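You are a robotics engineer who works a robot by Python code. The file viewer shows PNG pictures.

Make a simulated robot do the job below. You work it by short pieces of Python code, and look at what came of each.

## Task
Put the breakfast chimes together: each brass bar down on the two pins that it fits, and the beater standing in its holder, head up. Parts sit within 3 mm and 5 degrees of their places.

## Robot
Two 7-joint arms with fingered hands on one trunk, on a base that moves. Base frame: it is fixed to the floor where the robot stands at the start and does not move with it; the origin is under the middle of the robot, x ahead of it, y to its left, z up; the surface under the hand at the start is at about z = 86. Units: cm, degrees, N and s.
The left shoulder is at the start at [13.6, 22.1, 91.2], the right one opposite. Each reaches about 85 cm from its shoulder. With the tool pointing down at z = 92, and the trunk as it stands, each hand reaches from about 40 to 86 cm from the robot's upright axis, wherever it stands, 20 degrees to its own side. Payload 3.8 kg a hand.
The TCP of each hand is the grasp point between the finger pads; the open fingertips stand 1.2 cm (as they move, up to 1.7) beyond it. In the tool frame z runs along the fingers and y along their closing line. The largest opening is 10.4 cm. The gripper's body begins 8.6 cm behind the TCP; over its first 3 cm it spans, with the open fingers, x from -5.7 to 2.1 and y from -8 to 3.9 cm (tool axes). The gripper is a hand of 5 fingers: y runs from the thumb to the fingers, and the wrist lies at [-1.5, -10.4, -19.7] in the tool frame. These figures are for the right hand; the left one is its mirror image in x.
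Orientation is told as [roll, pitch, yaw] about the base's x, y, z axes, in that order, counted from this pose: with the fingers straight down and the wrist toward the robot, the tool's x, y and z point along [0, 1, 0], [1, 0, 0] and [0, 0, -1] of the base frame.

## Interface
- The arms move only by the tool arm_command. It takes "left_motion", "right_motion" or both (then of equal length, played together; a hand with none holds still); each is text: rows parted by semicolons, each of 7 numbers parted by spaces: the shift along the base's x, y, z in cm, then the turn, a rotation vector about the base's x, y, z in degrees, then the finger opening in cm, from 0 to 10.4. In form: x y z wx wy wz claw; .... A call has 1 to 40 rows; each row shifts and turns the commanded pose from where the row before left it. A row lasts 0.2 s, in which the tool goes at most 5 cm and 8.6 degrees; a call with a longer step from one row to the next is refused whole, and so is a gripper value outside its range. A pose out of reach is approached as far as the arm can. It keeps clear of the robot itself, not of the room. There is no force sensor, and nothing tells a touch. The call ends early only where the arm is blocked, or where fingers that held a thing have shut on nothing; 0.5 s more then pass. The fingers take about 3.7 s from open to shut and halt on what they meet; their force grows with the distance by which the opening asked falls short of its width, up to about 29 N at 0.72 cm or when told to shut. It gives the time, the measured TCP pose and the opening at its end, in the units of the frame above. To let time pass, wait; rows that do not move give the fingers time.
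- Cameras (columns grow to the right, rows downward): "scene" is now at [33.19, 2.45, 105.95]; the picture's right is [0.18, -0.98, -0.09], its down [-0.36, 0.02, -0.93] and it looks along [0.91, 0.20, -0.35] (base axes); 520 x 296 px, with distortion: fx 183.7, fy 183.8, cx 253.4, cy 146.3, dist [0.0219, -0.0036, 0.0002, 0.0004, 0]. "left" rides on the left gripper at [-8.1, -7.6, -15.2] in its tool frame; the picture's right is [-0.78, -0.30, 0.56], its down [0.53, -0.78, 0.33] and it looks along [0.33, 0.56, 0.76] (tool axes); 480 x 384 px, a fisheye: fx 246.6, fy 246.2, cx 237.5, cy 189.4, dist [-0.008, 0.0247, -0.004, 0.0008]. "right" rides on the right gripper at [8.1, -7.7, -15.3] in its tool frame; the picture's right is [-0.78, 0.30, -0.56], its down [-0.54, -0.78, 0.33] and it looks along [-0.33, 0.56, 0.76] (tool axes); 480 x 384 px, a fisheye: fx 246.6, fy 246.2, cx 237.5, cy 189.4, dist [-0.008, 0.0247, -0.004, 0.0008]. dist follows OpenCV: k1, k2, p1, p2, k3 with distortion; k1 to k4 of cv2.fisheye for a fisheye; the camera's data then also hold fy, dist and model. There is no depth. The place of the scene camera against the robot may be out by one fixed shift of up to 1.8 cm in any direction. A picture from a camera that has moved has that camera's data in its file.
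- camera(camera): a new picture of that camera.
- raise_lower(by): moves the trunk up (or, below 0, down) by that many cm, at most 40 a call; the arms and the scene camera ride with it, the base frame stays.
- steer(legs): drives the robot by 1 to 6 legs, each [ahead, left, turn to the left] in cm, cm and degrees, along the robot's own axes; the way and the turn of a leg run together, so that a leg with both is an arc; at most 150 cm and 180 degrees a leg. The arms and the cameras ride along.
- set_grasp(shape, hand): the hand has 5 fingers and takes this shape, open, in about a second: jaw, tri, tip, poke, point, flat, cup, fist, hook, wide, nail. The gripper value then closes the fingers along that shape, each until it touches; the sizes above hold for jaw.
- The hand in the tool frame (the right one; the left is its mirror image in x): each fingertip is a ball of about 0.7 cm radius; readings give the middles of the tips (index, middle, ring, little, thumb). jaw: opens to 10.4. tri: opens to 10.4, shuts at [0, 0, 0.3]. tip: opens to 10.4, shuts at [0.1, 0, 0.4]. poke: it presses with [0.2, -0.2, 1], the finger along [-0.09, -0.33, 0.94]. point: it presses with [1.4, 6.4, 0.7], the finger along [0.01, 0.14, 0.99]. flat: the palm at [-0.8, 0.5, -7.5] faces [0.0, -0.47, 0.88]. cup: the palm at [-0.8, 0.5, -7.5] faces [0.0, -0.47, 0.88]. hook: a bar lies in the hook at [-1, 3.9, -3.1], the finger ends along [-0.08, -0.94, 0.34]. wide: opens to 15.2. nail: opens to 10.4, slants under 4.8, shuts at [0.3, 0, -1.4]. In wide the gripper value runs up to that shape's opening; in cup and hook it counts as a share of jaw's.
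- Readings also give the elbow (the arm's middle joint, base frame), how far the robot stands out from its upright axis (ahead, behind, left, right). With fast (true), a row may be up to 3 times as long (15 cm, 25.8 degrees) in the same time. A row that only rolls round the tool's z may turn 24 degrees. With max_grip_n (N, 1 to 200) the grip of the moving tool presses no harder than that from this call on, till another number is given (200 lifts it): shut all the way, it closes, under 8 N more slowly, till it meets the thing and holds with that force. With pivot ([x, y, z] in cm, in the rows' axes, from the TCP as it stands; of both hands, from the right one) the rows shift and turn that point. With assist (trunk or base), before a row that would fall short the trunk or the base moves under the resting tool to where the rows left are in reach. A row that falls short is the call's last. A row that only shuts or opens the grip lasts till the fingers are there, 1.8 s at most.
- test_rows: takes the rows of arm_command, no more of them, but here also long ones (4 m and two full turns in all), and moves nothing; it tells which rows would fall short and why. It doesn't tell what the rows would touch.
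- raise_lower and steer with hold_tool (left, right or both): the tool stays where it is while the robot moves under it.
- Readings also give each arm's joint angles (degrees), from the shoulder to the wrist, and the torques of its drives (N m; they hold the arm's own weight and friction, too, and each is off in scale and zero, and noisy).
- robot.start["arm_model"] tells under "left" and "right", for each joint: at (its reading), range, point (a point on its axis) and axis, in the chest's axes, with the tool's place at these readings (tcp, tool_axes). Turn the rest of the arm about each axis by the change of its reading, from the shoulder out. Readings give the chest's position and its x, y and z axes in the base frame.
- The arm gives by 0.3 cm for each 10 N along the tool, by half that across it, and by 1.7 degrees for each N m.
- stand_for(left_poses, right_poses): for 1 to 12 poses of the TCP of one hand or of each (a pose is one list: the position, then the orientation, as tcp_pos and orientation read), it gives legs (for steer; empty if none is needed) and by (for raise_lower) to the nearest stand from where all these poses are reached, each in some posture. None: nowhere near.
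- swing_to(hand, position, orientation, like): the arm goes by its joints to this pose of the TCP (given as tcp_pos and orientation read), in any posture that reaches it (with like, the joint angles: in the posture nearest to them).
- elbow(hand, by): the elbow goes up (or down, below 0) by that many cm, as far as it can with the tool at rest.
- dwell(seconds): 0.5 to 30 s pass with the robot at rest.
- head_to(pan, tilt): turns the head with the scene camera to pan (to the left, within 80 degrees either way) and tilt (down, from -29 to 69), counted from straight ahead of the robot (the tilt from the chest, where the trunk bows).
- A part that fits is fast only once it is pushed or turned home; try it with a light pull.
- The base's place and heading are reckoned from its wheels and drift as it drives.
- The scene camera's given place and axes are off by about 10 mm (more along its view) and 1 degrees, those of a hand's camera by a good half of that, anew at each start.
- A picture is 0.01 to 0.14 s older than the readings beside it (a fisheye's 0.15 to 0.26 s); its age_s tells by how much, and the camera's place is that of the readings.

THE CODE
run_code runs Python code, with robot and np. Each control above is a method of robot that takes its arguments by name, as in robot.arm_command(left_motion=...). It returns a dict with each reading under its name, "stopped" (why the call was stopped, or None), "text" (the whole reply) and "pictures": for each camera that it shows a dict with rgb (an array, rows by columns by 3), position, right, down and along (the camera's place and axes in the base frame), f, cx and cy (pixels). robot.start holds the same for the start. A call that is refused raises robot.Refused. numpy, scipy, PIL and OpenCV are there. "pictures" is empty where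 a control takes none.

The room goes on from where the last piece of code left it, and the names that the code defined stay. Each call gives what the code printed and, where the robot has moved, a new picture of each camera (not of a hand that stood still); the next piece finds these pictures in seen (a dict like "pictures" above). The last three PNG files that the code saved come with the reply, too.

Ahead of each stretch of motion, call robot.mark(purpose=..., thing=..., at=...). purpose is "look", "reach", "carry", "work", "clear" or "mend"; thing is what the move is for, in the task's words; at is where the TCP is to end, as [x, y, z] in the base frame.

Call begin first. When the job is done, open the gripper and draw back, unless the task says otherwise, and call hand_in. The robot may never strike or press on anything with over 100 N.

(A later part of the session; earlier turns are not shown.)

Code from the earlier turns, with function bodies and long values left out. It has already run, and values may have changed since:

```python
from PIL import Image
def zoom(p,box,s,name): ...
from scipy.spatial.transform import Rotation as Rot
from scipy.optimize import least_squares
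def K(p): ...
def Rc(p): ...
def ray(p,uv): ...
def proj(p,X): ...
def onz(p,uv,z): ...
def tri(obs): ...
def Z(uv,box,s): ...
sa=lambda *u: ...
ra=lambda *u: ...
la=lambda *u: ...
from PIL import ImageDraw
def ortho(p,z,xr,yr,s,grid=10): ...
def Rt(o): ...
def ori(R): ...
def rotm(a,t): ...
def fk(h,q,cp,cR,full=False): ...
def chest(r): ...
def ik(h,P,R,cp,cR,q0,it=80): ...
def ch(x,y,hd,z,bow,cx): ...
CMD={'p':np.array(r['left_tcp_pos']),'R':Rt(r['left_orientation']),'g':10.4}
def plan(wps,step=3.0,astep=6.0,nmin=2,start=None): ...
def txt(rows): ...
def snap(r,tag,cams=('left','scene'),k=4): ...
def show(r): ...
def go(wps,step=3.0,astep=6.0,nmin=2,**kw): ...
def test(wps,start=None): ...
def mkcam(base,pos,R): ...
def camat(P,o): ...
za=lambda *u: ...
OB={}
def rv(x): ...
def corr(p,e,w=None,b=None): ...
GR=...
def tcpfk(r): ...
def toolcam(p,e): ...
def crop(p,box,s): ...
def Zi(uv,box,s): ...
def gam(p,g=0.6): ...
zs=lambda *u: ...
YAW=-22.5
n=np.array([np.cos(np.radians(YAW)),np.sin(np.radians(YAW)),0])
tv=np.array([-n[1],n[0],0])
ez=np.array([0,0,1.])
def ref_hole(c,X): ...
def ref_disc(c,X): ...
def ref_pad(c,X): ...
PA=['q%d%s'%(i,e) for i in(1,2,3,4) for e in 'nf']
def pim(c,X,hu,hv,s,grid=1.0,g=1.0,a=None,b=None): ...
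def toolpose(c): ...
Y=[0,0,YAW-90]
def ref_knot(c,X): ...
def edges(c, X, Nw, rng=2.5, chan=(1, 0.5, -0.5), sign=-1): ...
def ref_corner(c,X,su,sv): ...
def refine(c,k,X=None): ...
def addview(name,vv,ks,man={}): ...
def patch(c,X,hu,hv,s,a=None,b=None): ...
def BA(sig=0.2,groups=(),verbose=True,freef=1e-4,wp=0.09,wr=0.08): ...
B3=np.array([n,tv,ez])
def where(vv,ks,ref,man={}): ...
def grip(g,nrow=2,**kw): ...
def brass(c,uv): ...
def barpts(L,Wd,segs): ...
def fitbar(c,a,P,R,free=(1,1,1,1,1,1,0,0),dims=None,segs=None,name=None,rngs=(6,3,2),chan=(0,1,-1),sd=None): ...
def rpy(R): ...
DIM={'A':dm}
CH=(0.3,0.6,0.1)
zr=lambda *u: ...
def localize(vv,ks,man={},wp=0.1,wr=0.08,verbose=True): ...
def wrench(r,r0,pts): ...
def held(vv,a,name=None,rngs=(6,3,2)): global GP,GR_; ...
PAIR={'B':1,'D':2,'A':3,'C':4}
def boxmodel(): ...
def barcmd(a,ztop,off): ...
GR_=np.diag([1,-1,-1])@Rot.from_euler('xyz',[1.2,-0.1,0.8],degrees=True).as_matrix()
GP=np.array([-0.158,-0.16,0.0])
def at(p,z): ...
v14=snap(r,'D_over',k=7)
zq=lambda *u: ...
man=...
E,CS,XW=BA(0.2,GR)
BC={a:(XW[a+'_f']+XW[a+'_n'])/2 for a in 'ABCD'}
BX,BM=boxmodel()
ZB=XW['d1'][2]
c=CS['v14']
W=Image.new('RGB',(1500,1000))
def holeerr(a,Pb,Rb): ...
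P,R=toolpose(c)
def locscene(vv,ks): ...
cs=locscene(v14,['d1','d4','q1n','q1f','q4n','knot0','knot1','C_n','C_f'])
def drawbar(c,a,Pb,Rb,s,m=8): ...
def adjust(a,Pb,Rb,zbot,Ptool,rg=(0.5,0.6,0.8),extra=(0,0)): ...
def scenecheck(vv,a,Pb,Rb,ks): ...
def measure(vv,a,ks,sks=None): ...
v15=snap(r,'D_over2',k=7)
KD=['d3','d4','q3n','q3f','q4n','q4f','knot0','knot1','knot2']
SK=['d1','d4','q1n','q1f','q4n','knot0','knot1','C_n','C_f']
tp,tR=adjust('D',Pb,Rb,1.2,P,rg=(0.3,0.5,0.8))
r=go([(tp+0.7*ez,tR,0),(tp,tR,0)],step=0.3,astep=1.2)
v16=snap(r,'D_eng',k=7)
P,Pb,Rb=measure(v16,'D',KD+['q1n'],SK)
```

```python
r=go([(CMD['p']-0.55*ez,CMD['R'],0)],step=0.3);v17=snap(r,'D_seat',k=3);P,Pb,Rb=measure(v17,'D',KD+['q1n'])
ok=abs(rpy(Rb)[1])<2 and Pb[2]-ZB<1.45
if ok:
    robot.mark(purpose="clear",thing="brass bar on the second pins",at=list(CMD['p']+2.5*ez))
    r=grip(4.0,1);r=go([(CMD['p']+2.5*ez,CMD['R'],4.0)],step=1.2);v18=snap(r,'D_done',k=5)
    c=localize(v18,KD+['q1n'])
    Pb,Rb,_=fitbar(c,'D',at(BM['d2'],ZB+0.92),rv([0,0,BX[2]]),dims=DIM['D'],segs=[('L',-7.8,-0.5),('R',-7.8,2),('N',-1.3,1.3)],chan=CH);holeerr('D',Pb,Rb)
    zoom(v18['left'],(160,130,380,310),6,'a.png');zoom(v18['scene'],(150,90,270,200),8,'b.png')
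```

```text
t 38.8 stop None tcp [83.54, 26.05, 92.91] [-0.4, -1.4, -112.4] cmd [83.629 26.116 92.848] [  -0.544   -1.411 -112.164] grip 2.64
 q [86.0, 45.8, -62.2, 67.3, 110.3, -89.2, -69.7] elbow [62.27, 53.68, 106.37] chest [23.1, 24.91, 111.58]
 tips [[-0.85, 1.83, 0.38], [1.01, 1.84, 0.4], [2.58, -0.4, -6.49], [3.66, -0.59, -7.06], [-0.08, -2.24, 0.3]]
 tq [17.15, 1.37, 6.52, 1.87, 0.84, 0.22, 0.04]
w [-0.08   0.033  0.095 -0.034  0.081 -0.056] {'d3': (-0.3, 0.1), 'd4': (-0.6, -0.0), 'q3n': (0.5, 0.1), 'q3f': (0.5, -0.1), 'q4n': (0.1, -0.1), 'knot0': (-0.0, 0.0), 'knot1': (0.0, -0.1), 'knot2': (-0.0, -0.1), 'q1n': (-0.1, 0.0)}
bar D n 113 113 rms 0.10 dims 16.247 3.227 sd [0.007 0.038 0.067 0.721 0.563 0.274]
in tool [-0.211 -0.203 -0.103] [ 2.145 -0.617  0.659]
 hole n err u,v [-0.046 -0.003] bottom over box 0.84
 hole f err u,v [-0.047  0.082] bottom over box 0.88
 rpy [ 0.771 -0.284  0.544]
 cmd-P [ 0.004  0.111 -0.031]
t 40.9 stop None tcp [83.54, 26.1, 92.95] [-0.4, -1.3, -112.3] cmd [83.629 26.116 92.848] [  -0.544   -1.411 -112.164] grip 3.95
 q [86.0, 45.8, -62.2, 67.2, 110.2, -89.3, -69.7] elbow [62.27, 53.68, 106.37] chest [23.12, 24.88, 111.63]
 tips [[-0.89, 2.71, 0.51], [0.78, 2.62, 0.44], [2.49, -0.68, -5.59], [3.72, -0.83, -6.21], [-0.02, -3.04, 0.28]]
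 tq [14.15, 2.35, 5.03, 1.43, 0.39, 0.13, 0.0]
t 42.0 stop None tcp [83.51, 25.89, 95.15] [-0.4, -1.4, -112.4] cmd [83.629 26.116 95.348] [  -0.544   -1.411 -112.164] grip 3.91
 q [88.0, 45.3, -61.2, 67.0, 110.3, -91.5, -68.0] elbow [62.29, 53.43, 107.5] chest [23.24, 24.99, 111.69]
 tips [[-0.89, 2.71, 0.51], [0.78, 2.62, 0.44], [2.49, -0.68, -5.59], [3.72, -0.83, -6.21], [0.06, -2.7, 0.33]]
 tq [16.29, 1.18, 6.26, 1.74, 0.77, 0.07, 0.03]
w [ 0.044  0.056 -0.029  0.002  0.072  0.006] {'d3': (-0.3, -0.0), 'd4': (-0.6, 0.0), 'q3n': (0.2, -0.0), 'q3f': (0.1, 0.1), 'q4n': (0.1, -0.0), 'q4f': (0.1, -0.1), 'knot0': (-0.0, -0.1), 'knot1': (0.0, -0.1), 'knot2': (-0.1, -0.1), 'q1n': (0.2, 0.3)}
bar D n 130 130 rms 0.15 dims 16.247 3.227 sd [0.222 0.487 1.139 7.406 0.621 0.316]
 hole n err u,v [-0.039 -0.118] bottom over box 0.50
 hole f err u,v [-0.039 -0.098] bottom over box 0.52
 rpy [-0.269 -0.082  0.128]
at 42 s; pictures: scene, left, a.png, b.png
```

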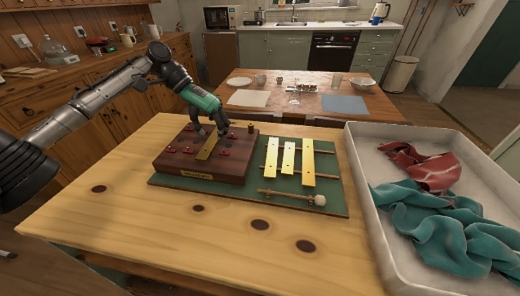

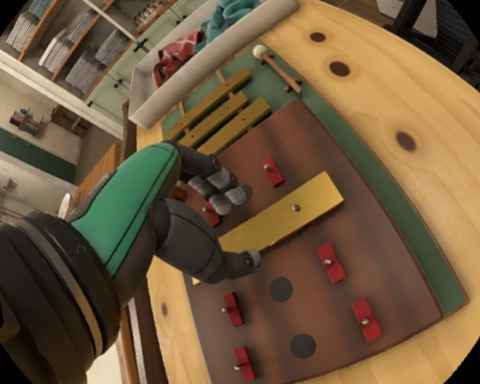

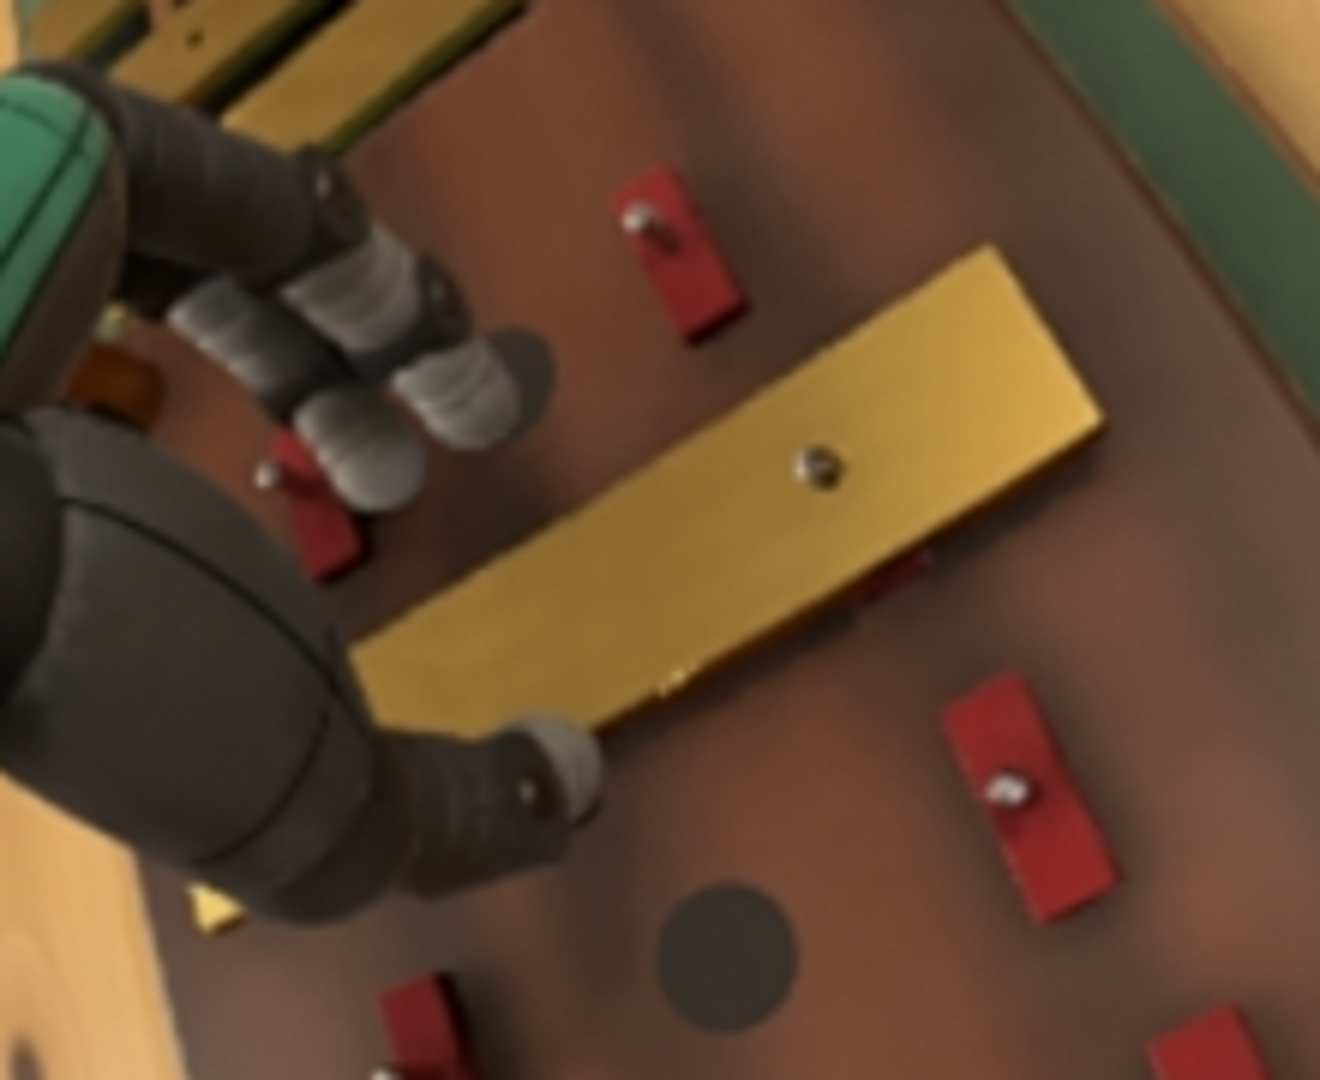

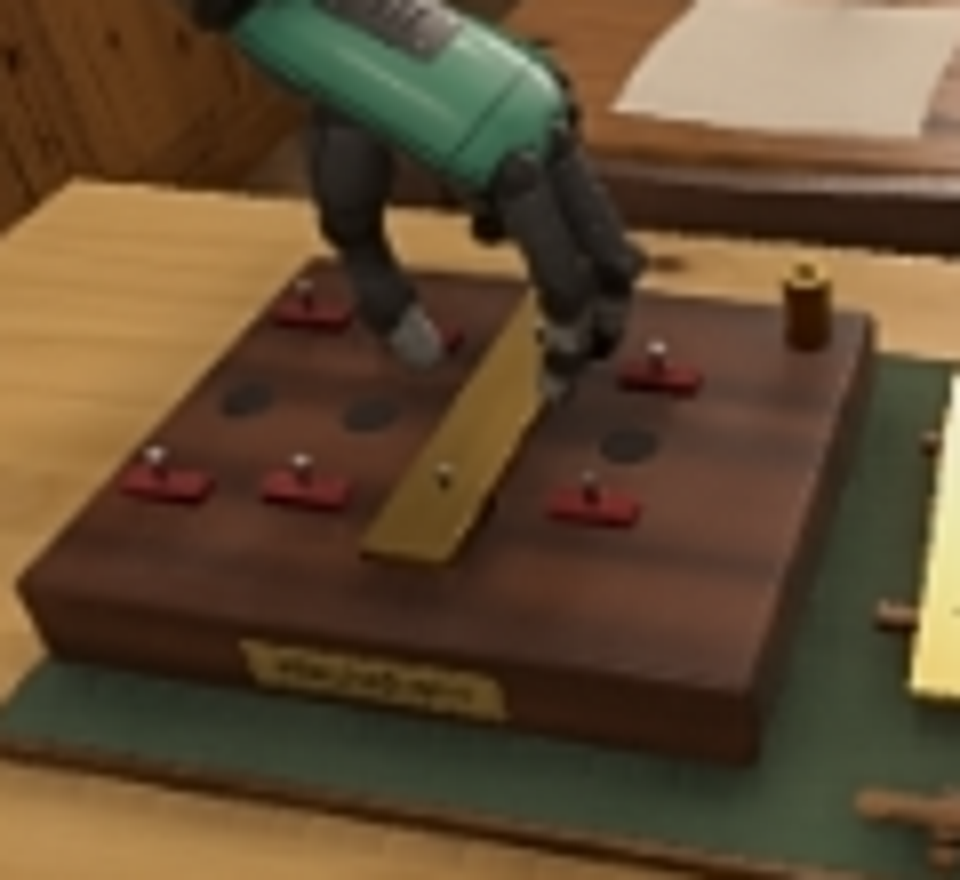

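```python
def RG(yaw): return rv([0,0,yaw])@rv(-1.2*n)@Rt(Y)
robot.mark(purpose="reach",thing="longest brass bar",at=list(BC['C']))
tgt=BC['C']+0.06*tv;p0=CMD['p'].copy();tR=RG(0.1)
r=go([(at(p0+0.55*(tgt-p0),96),tR,3.6),(at(p0+0.92*(tgt-p0),93.3),tR,3.6),(tgt+1.9*ez,tR,3.6)],step=3.0);v19=snap(r,'C_pre',k=5)
c=where(v19,['C_n','B_n','B_f','knot1','knot2'],BC['C'])
zoom(v19['left'],(160,100,400,320),5,'a.png')
```

```text
t 45.0 stop None tcp [74.32, -1.03, 90.32] [0.0, -1.1, -112.5] cmd [74.548 -0.954 90.419] [   0.    -1.2 -112.4] grip 3.54
 q [89.4, 12.0, -70.7, 57.2, 100.6, -72.8, -51.1] elbow [63.01, 36.34, 106.23] chest [23.22, 24.99, 111.72]
 tips [[-0.81, 2.54, 0.37], [0.8, 2.51, 0.43], [2.49, -0.68, -5.59], [3.72, -0.83, -6.21], [-0.06, -2.63, 0.26]]
 tq [17.56, 0.05, 5.86, 2.65, 0.54, 0.45, 0.12]
w [ 0.111  0.072  0.096  0.002 -0.011  0.091] {'C_n': (-0.1, -0.0), 'B_n': (0.1, -0.1), 'B_f': (0.0, 0.2)}
tool [74.423 -1.07  90.375] [   0.102   -1.213 -112.428] [-0.071 -0.095  1.856] cmd-P [0.071 0.155 0.044]
[[-0.877 -2.643  1.538]
 [ 0.733 -2.613  1.48 ]
 [ 2.408  0.706  7.435]
 [ 3.637  0.871  8.053]
 [-0.134  2.529  1.54 ]]
at 45 s; pictures: scene, left, a.png
```

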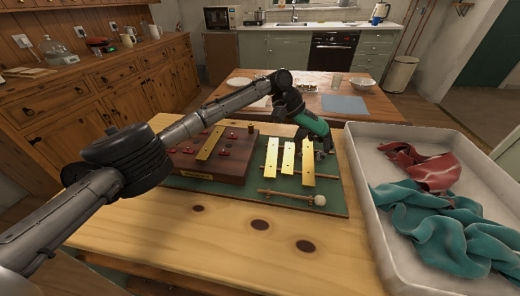

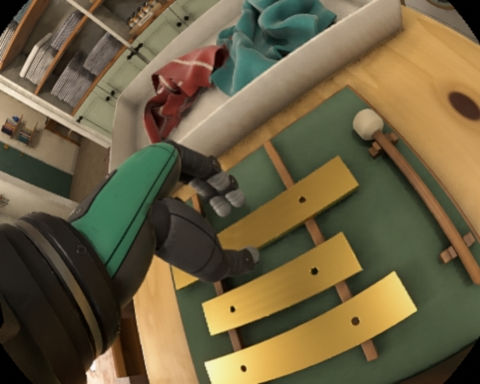

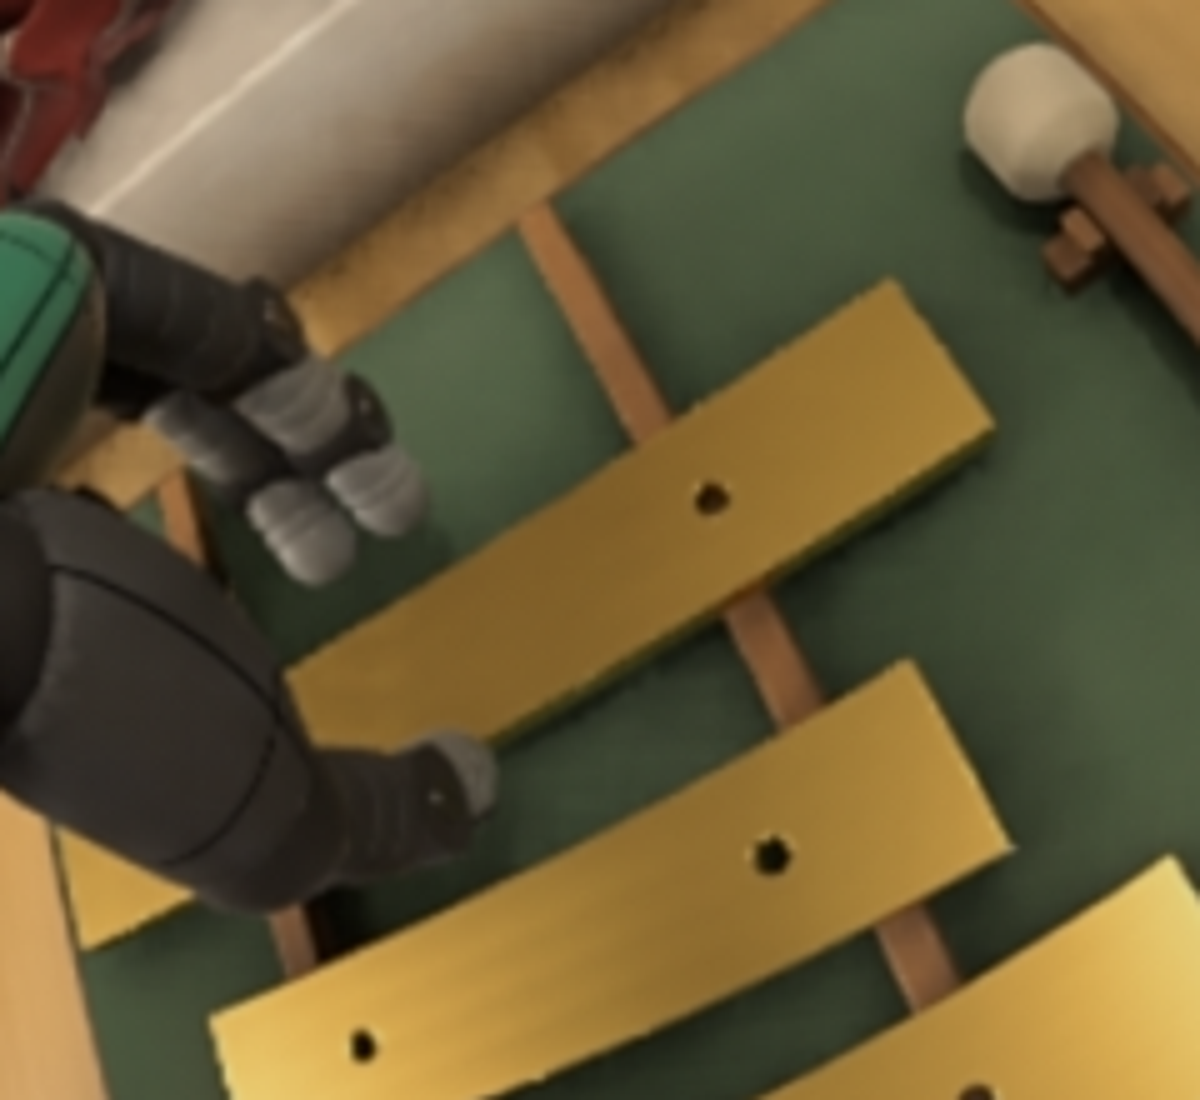

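```python
hA=[onz(c,refine(c,'A_n',onz(c,u,BC['A'][2])),BC['A'][2]) for u in((355.3,321),(243.3,368.7))];print(B3@(hA[0]-BC['A']),B3@(hA[1]-BC['A']))
XW['A2n'],XW['A2f']=hA
r=go([(at(CMD['p']+0.05*tv,BC['C'][2]-0.2),tR,3.6)],step=0.8)
r=grip(0,3,max_grip_n=9);v20=snap(r,'C_grip',k=4)
c=where(v20,['B_n','B_f','A2n','A2f'],BC['C'])
GP=np.array([0,-0.1,-0.07]);GR_=np.diag([1.,-1,-1])@rv([1.2,0,0.5]);held(v20,'C',rngs=(8,4,2))
robot.mark(purpose="carry",thing="longest brass bar to its pins",at=list(at(BM['d4'],92.9)))
r=go([(CMD['p']+1.0*ez,CMD['R'],0)],step=0.5);v21=snap(r,'C_up1',k=4);held(v21,'C','a.png')
```

```text
[-5.321 -0.468  0.   ] [4.469 0.162 0.   ]
t 45.9 stop None tcp [74.57, -0.88, 88.45] [-0.1, -1.3, -112.4] cmd [74.568 -0.908 88.319] [   0.    -1.2 -112.4] grip 3.54
 q [87.6, 11.8, -70.7, 56.5, 99.8, -71.7, -52.6] elbow [62.76, 36.35, 105.23] chest [23.22, 25.0, 111.73]
 tips [[-0.81, 2.54, 0.37], [0.8, 2.51, 0.43], [2.49, -0.68, -5.59], [3.72, -0.83, -6.21], [-0.06, -2.63, 0.26]]
 tq [15.4, -1.07, 4.56, 1.9, 0.31, 0.41, -0.03]
t 47.6 stop None tcp [74.55, -0.85, 88.41] [0.1, -1.1, -112.4] cmd [74.568 -0.908 88.319] [   0.    -1.2 -112.4] grip 2.69
 q [87.6, 11.8, -70.8, 56.5, 99.7, -71.7, -52.6] elbow [62.76, 36.35, 105.23] chest [23.2, 25.02, 111.73]
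 tips [[-0.98, 1.9, 0.47], [0.84, 1.91, 0.36], [2.48, -0.58, -6.38], [3.79, -0.52, -6.92], [-0.03, -2.42, 0.32]]
 tq [16.35, -0.42, 4.73, 2.39, 0.51, 0.43, 0.04]
w [ 0.003  0.048 -0.02   0.003 -0.002  0.021] {'B_n': (0.0, -0.0), 'B_f': (-0.1, 0.3), 'A2n': (0.0, -0.0), 'A2f': (-0.0, -0.2)}
tool [74.559 -0.976 88.434] [   0.145   -1.138 -112.388] [ 0.019  0.044 -0.085] cmd-P [-0.019  0.066 -0.115]
[[-0.956 -1.867 -0.52 ]
 [ 0.863 -1.872 -0.405]
 [ 2.481  0.755  6.288]
 [ 3.79   0.708  6.833]
 [-0.015  2.457 -0.453]]
bar C n 156 156 rms 0.27 dims 20.026 3.228 sd [0.016 0.033 0.059 0.659 0.416 0.203]
in tool [-0.002 -0.12   0.01 ] [ 1.522  0.41  -0.428]
t 48.7 stop None tcp [74.49, -1.08, 89.1] [0.0, -1.2, -112.4] cmd [74.568 -0.908 89.319] [   0.    -1.2 -112.4] grip 2.71
 q [88.2, 11.7, -70.4, 56.6, 99.8, -72.3, -52.1] elbow [62.64, 36.18, 105.63] chest [23.26, 24.97, 111.72]
 tips [[-0.98, 1.9, 0.47], [0.84, 1.91, 0.36], [2.47, -0.33, -6.6], [3.65, -0.53, -7.01], [-0.03, -2.42, 0.32]]
 tq [20.01, -1.11, 7.09, 2.97, 1.01, 0.47, 0.07]
bar C n 142 156 rms 0.49 dims 20.026 3.228 sd [0.09  0.364 0.709 4.348 0.553 0.294]
in tool [ 0.058 -0.296 -0.306] [ 3.99   0.994 -0.79 ]
at 49 s; pictures: scene, left, a.png
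```

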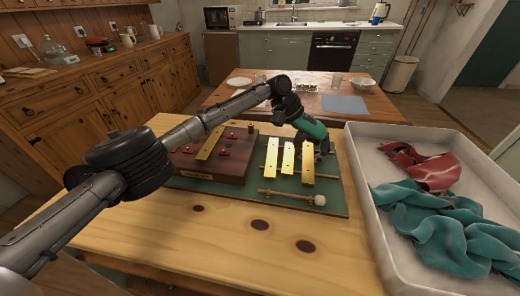

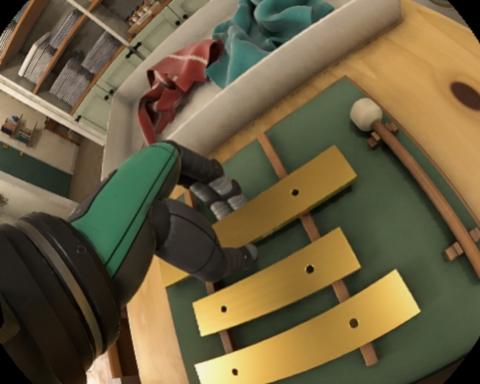

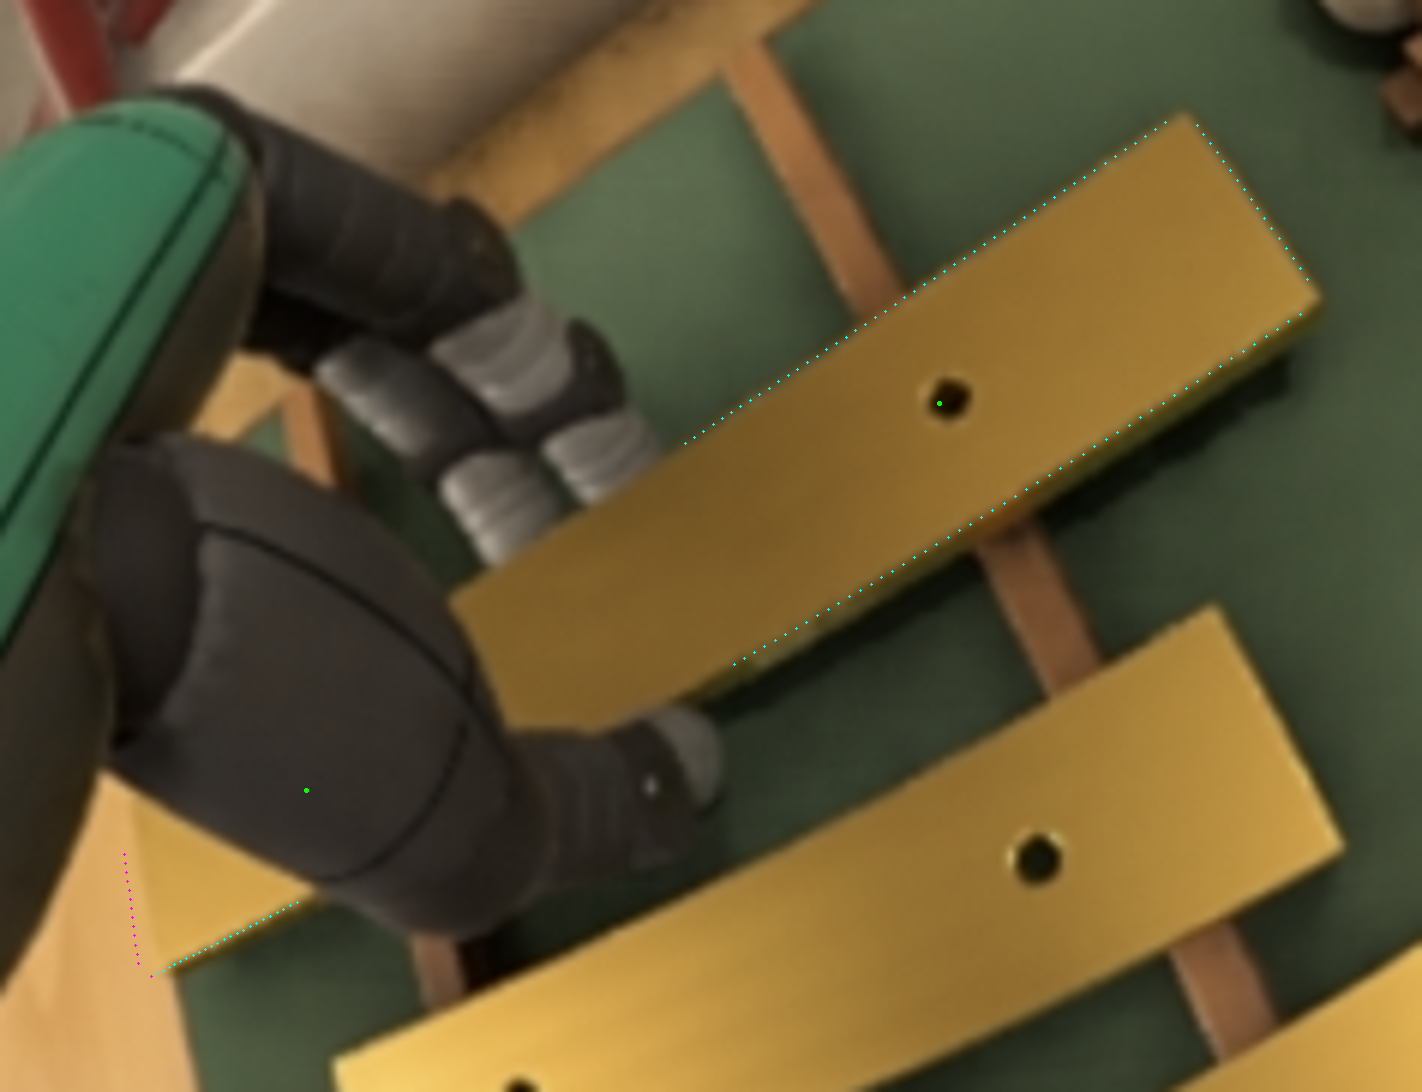

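```python
def held(vv,a,name=None,rngs=(5,3,2),usehole=True):
    global GP,GR_
    c=toolcam(vv['left'],E[0]);L,Wd=DIM[a];P,R=GP,GR_
    segs=[('L',-L/2+.3,-1.8),('R',-L/2+.3,-2.3),('N',-1.3,1.3)]
    if L>15: segs+=[('L',6.2,L/2-.3),('F',max(-0.7,1.3-(L/2-6.6)*0.8),1.3)]
    X,T,Ou=barpts(L,Wd,segs);x=np.zeros(6);isF=Ou[:,0]>0.5;sg=np.array([1,1,0.3,2,3,5]);H=np.array([-0.551*L/2,0,0])
    pts=lambda x,X=X:P+x[:3]+X@(R@rv(x[3:6])).T
    for it,rg in enumerate(rngs):
        Rr=R@rv(x[3:6]);u,nn,pk=edges(c,pts(x),(T@Rr.T,Ou@Rr.T),rg,CH);ok=(pk>6)&brass(c,u-2.5*nn)
        u2,_,pk2=edges(c,pts(x),(T@Rr.T,Ou@Rr.T),rg,(0.1,0.2,0.7),1);sw=isF&(pk2>pk)&(pk2>4);u[sw]=u2[sw];ok|=sw
        hu=ref_hole_t(c,pts(x,H),Rr) if usehole and it>0 else None
        f=lambda x:np.r_[((proj(c,pts(x))-u)*nn).sum(1)[ok]/0.3,x/sg,[] if hu is None else (proj(c,pts(x,H))-hu)/0.12]
        s=least_squares(f,x,loss='soft_l1');x=s.x
    e=((proj(c,pts(x))-u)*nn).sum(1);GP,GR_=P+x[:3],R@rv(x[3:6])
    print('held',a,ok.sum(),len(ok),'rms %.2f'%np.sqrt(np.mean(e[ok]**2)),'hole',None if hu is None else hu-proj(c,pts(x,H)),'in tool',GP,Rot.from_matrix(np.diag([1,-1,-1])@GR_).as_euler('xyz',degrees=True),'sd',np.sqrt(np.diag(np.linalg.inv(s.jac.T@s.jac))))
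    if name: drawbar(c,a,GP,GR_,6,20).save(name)
def ref_hole_t(c,X,R):
    a,b=R[:,0],R[:,1];Rr=0.5
    for it in range(3):
        I,U,V=patch(c,X,1.0,1.0,30,a,b);g=I[...,0]+I[...,1];rr=np.hypot(U,V);bg=np.median(g[(rr>Rr)&(rr<Rr+0.3)])
        w=np.clip(bg-g,0,None)*(rr<Rr);w=np.clip(w/w.max()-0.2,0,0.5);X=X+a*(w*U).sum()/w.sum()+b*(w*V).sum()/w.sum()
    return proj(c,X)
GP=np.array([0,-0.1,0.]);GR_=np.diag([1.,-1,-1])@rv([1.2,0,0]);held(v21,'C')
tp,tR=barcmd('C',ZB+3.0,np.array([0.05,0.05,0.1]));print(tp,ori(tR));p0=CMD['p'].copy()
if abs(GP[2])<0.2:
    r=go([(at(p0+0.3*tv,91.5),CMD['R'],0),(at(p0+0.18*(tp-p0),95.4),tR,0),(at(p0+0.42*(tp-p0),96.6),tR,0),(at(p0+0.88*(tp-p0),95.8),tR,0),(tp,tR,0)],step=2.0)
    v22=snap(r,'C_over',k=7);held(v22,'C','a.png')
    zoom(v22['left'],(150,30,480,384),3.5,'b.png');zoom(v22['scene'],(130,80,270,200),8,'c.png')
```

```text
held C 154 154 rms 0.47 hole [0.025 0.13 ] in tool [ 0.001 -0.088  0.096] [ 1.089  0.432 -0.539] sd [0.006 0.013 0.023 0.3   0.148 0.076]
[87.459 35.833 94.815] [   0.422   -1.093 -111.739]
t 54.9 stop None tcp [87.56, 35.99, 94.71] [0.5, -1.2, -111.9] cmd [87.459 35.833 94.815] [   0.422   -1.093 -111.739] grip 2.5
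 q [88.7, 49.3, -59.1, 54.7, 109.5, -99.1, -81.7] elbow [62.03, 55.16, 108.53] chest [23.28, 25.0, 111.69]
 tips [[-0.79, 1.89, 0.51], [0.76, 1.92, 0.4], [2.47, -0.33, -6.6], [3.65, -0.53, -7.01], [0.01, -2.28, 0.3]]
 tq [17.36, 2.06, 5.97, 2.63, 1.09, 0.01, 0.13]
held C 154 154 rms 0.58 hole [0.051 0.056] in tool [-0.022 -0.121  0.04 ] [ 1.688 -0.049 -0.32 ] sd [0.006 0.013 0.022 0.285 0.151 0.076]
at 55 s; pictures: scene, left, a.png, b.png, c.png
```

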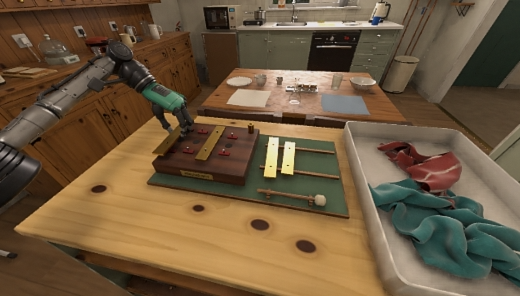

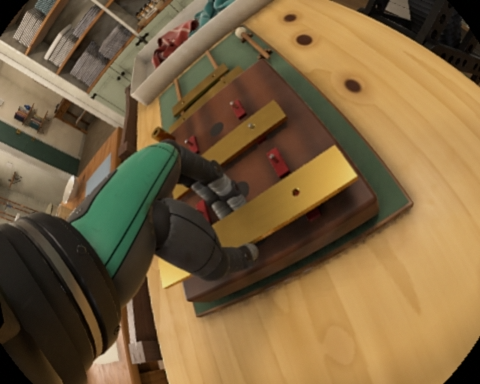

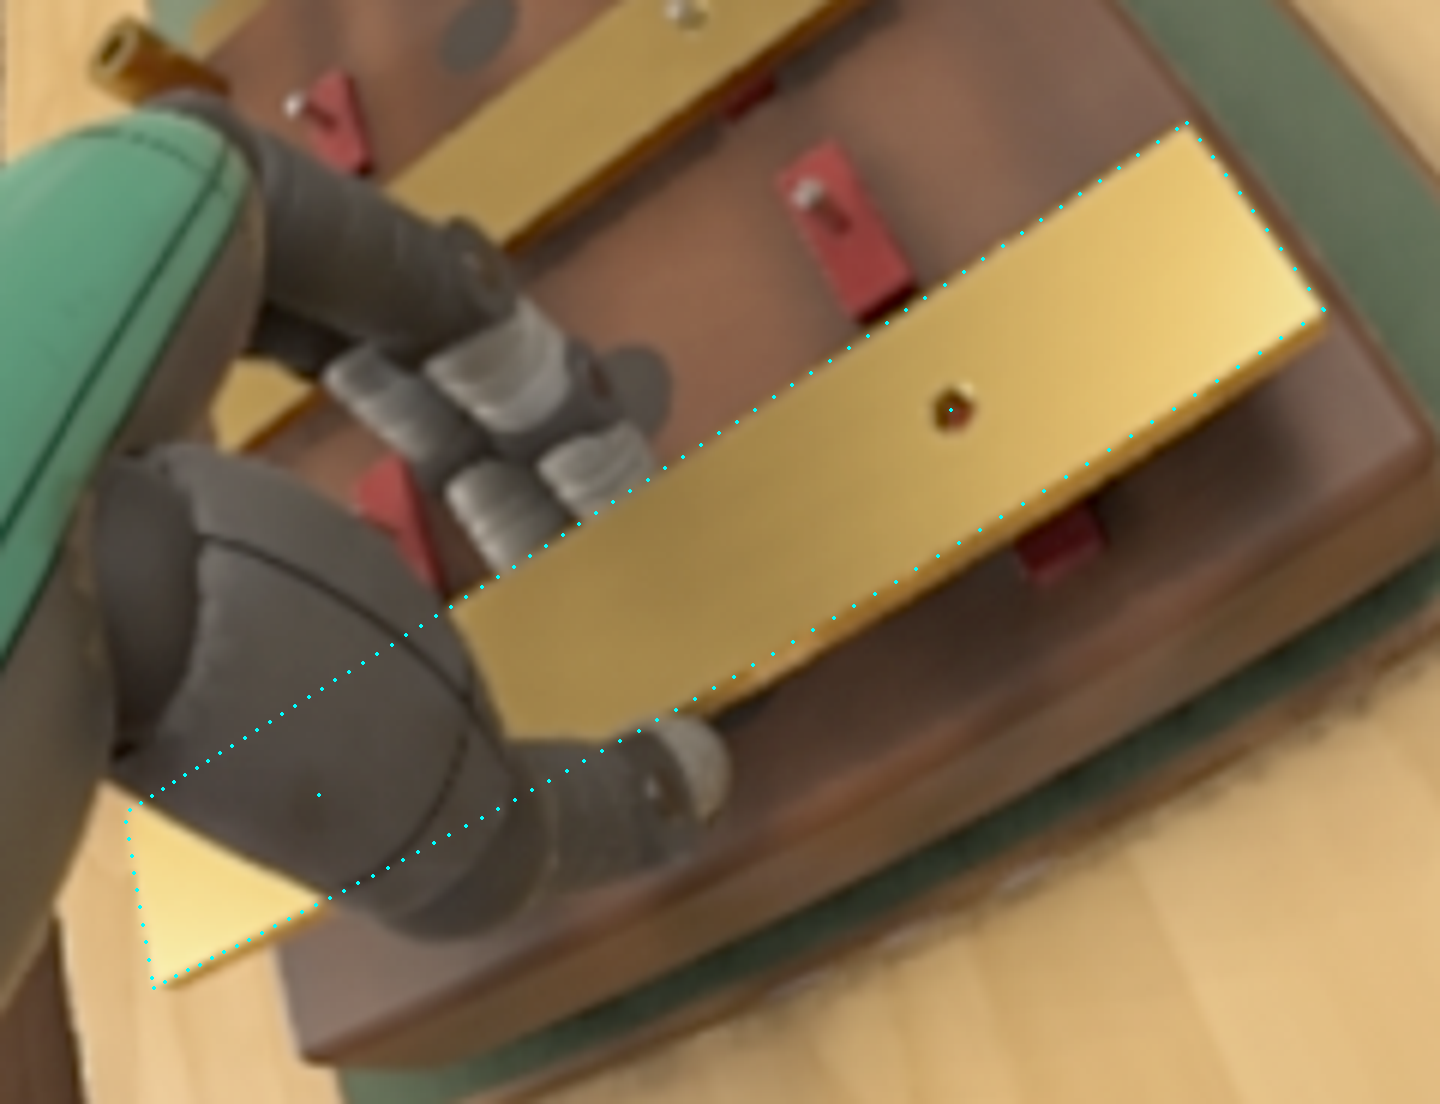

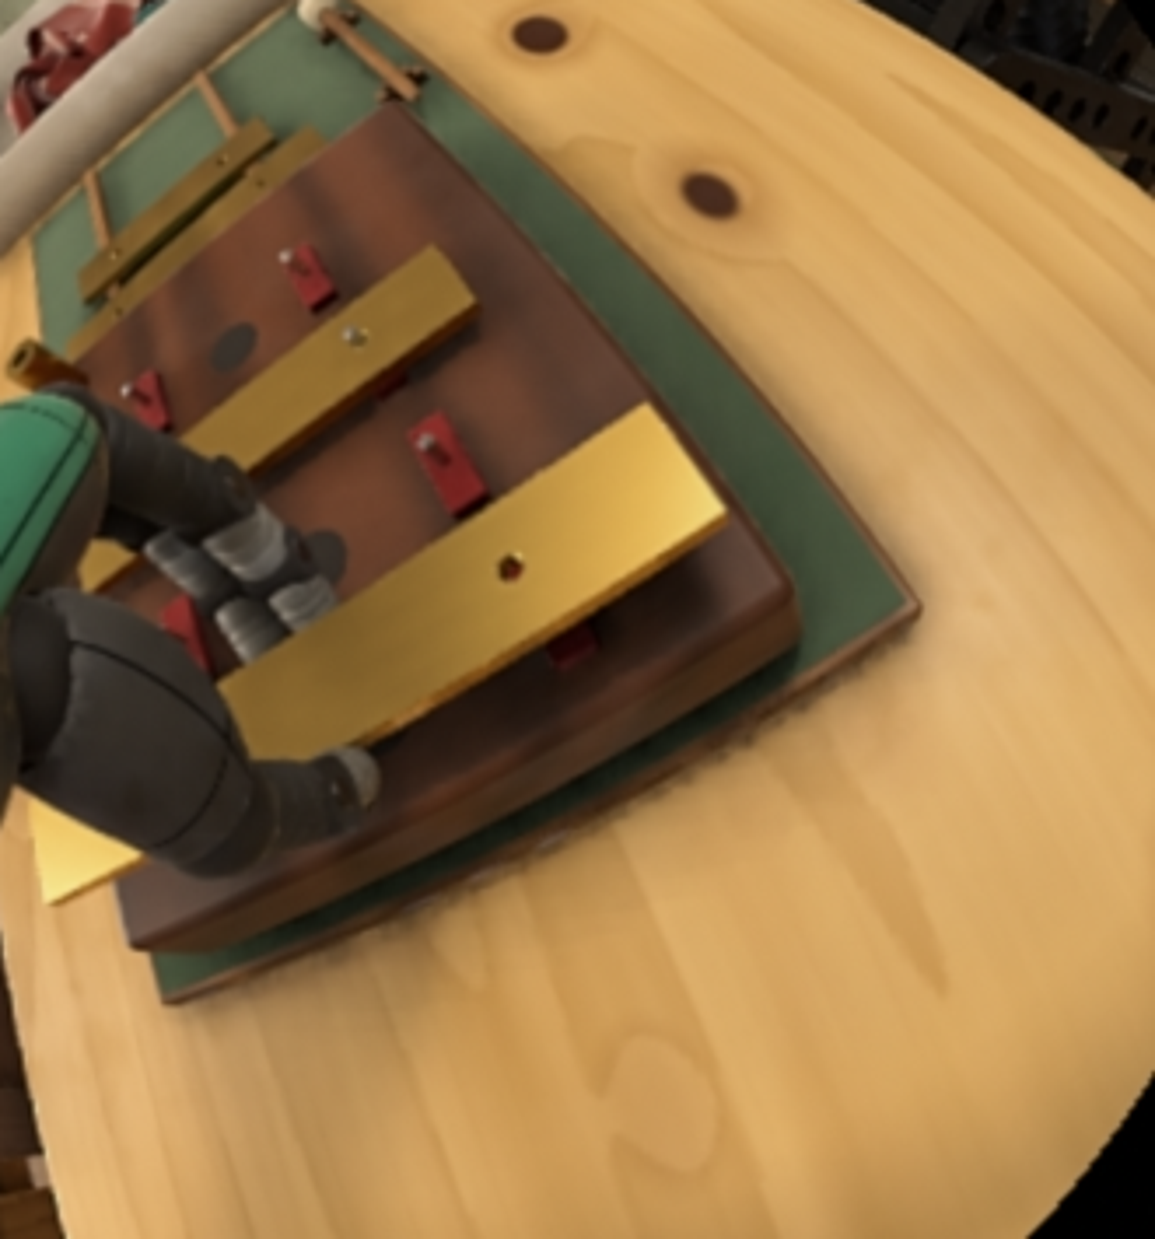

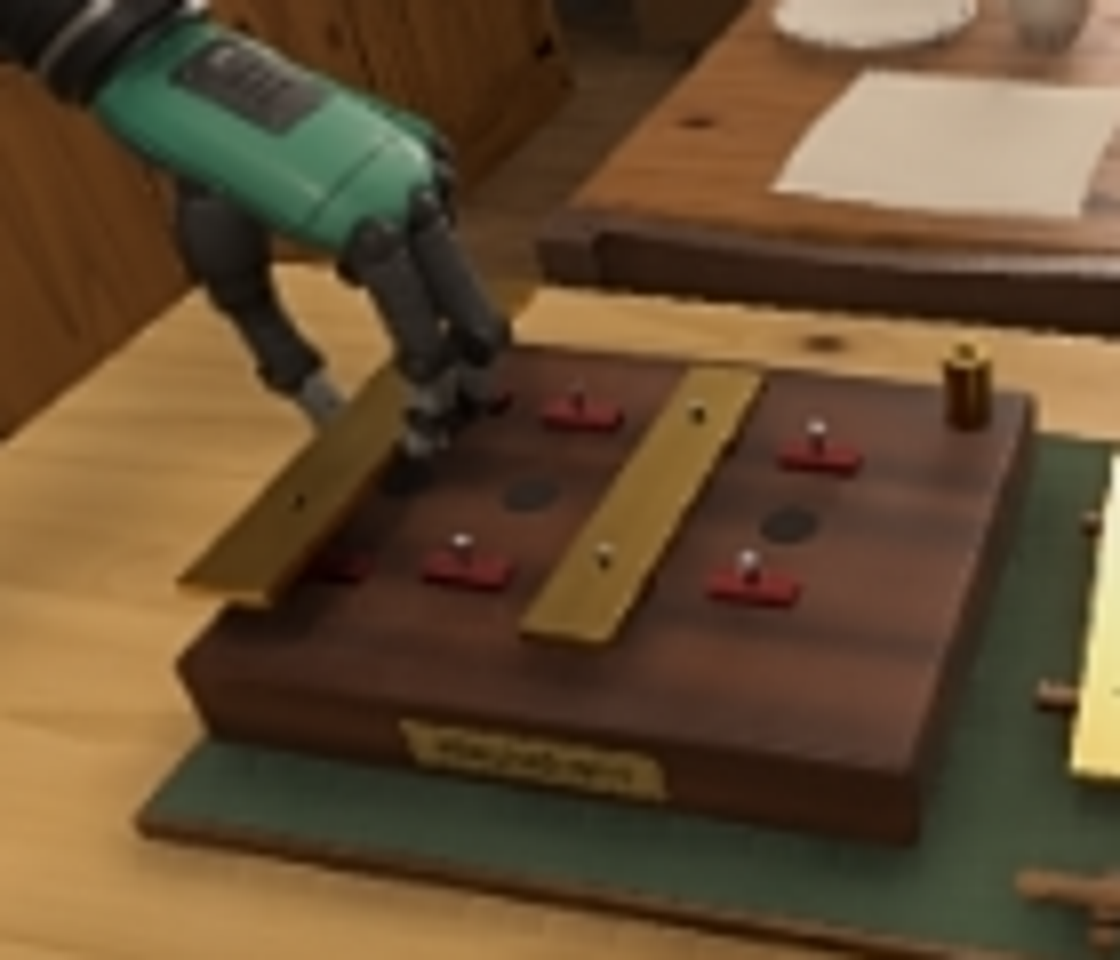

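```python
def ref_pin(c,X):
    u=proj(c,X);g=c['rgb'][...,2].astype(float);yy,xx=np.mgrid[:g.shape[0],:g.shape[1]];R=1.5+0.3*c['f']/np.linalg.norm(X-c['position'])
    for it in range(3):
        rr=np.hypot(xx-u[0],yy-u[1]);bg=np.percentile(g[(rr>R)&(rr<R+2)],80);w=np.clip(g-bg,0,None)*(rr<R);w=np.clip(w/w.max()-0.25,0,0.5);u=np.array([(w*xx).sum(),(w*yy).sum()])/w.sum()
    return u
def refine(c,k,X=None):
    X=XW[k] if X is None else X
    return {'d':ref_disc,'q':ref_pad,'k':ref_knot,'p':ref_pin}.get(k[0],ref_hole)(c,X)
def held(vv,a,name=None,rngs=(5,3,2),usehole=True,lch=(-0.3,0.6,0.7)):
    global GP,GR_
    c=toolcam(vv['left'],E[0]);L,Wd=DIM[a];P,R=GP,GR_
    segs=[('L',-L/2+.3,-1.8),('R',-L/2+.3,-2.3),('N',-1.3,1.3)]
    if L>15: segs+=[('L',6.2,L/2-.3),('F',max(-0.7,1.3-(L/2-6.6)*0.8),1.3)]
    X,T,Ou=barpts(L,Wd,segs);x=np.zeros(6);isF=Ou[:,0]>0.5;isL=Ou[:,1]>0.5;sg=np.array([1,1,0.3,2,3,5]);H=np.array([-0.551*L/2,0,0])
    pts=lambda x,X=X:P+x[:3]+X@(R@rv(x[3:6])).T
    for it,rg in enumerate(rngs):
        Rr=R@rv(x[3:6]);TO=(T@Rr.T,Ou@Rr.T);u,nn,pk=edges(c,pts(x),TO,rg,CH);ok=(pk>6)&brass(c,u-2.5*nn)
        u3,_,pk3=edges(c,pts(x),TO,rg,lch);sw=isL&(((u-u3)*nn).sum(1)>0.7)&(pk3>5);u[sw]=u3[sw]
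        u2,_,pk2=edges(c,pts(x),TO,rg,(0.1,0.2,0.7),1);sw=isF&(pk2>pk)&(pk2>4);u[sw]=u2[sw];ok|=sw
        hu=ref_hole_t(c,pts(x,H),Rr) if usehole and it>0 else None
        f=lambda x:np.r_[((proj(c,pts(x))-u)*nn).sum(1)[ok]/0.3,x/sg,[] if hu is None else (proj(c,pts(x,H))-hu)/0.15]
        s=least_squares(f,x,loss='soft_l1' if it<2 else 'cauchy');x=s.x
    e=((proj(c,pts(x))-u)*nn).sum(1);GP,GR_=P+x[:3],R@rv(x[3:6])
    print('held',a,ok.sum(),len(ok),'rms %.2f'%np.sqrt(np.mean(e[ok]**2)),'hole',None if hu is None else hu-proj(c,pts(x,H)),'in tool',GP,Rot.from_matrix(np.diag([1,-1,-1])@GR_).as_euler('xyz',degrees=True));return e
def measure(vv,a,ks,sks=None,**kw):
    c=localize(vv,ks);held(vv,a,**kw);P,R=toolpose(c);Pb,Rb=P+R@GP,R@GR_;holeerr(a,Pb,Rb);print(' cmd-P',B3@(CMD['p']-P),'tcp over box %.2f'%(P[2]-ZB))
    if sks: drawbar(scenecheck(vv,a,Pb,Rb,sks),a,Pb,Rb,14).save('b.png')
    box=(150,110,390,320);im=crop(c,box,5.5);d=ImageDraw.Draw(im);Rx=rv([0,0,BX[2]])
    for k in PA:
        for q in Zi(proj(c,at(BM[k],ZB+0.42)+np.array([[.6,1.6,0],[-.6,1.6,0],[.6,-1.6,0],[-.6,-1.6,0]])@Rx.T),box,5.5): d.ellipse([q[0]-1.5,q[1]-1.5,q[0]+1.5,q[1]+1.5],fill=(0,255,255))
    im.save('a.png');return P,Pb,Rb
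print(held(v22,'C').round(1))
KC=['d1','q3n','q1n','q1f','p1n','p1f','p3n','knot0','knot1','knot2'];SKC=['d1','d3','q1n','q1f','q3n','q3f','knot0','knot1','B_n','B_f']
P,Pb,Rb=measure(v22,'C',KC,SKC)
```

```text
held C 154 154 rms 0.38 hole [0.068 0.072] in tool [-0.021 -0.118  0.041] [ 1.783 -0.039 -0.328]
[-0.1 -0.2 -0.2 -0.2 -0.1 -0.1 -0.2 -0.2 -0.   0.  -0.1 -0.  -0.   0.   0.   0.   0.  -0.1 -0.  -0.  -0.   0.   0.1  0.2  0.1  0.1  0.1  0.1  0.  -0.   0.1
  0.1  0.   0.   0.1 -0.1 -0.5 -0.2  0.1  0.2  0.2  0.2  0.2  0.2  0.3  0.2  1.   1.   0.8 -2.9 -2.9  0.4  0.   0.   0.   0.   0.  -0.   0.  -0.  -0.  -0.1
  0.   0.1  0.2  0.2  0.1  0.1 -0.1 -0.3 -0.  -0.  -0.  -0.1  0.  -0.1 -0.1 -0.2 -0.3 -0.1 -0.1 -0.2 -0.3 -0.1  0.1  0.1 -0.  -0.1 -0.1 -0.  -0.   0.   0.1
  0.1  0.1  0.  -0.   0.2  0.3  0.4  0.4  0.   0.  -0.1 -0.2 -0.3 -0.2 -0.   0.   0.1  0.1  0.   0.   0.1  0.   0.   0.1  0.1 -0.2 -0.2 -0.1 -0.1  0.   0.1
 -0.  -0.1 -0.   0.   0.   0.   0.   0.   0.   0.   0.  -0.  -0.1 -0.2 -0.1 -0.1  0.1 -0.1  0.2  0.2  0.1 -0.1 -0.4 -0.5 -0.4 -0.1  0.3  0.3  0.1 -0.1]
w [ 0.056  0.127 -0.057 -0.075  0.027 -0.092] {'d1': (-0.3, -0.3), 'q3n': (-0.1, 0.3), 'q1n': (-0.4, 0.0), 'p1n': (0.8, -0.1), 'p1f': (0.4, -0.3), 'p3n': (0.1, 0.4), 'knot0': (-0.0, -0.0), 'knot1': (-0.0, -0.1), 'knot2': (-0.1, -0.0)}
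held C 154 154 rms 0.38 hole [0.069 0.072] in tool [-0.021 -0.118  0.041] [ 1.787 -0.038 -0.329]
 hole n err u,v [-0.023  0.136] bottom over box 2.56
 hole f err u,v [-0.024  0.144] bottom over box 2.68
 rpy [ 0.468 -0.623  0.044]
 cmd-P [ 0.033 -0.04   0.039] tcp over box 3.16
scene w [ 0.023  0.006  0.068 -0.01  -0.049 -0.018] {'d1': (0.1, 0.1), 'd3': (0.0, 0.1), 'q1n': (0.1, 0.0), 'q1f': (-0.0, 0.0), 'q3n': (-0.1, -0.0), 'q3f': (-0.0, -0.1), 'knot0': (-0.1, -0.1), 'knot1': (-0.1, -0.0), 'B_n': (0.0, -0.0), 'B_f': (0.1, -0.2)}
 scene: bar lower by (edge) 0.37 (hole) 0.04 [ 0.32  -0.124]
at 55 s; pictures: b.png, a.png
```

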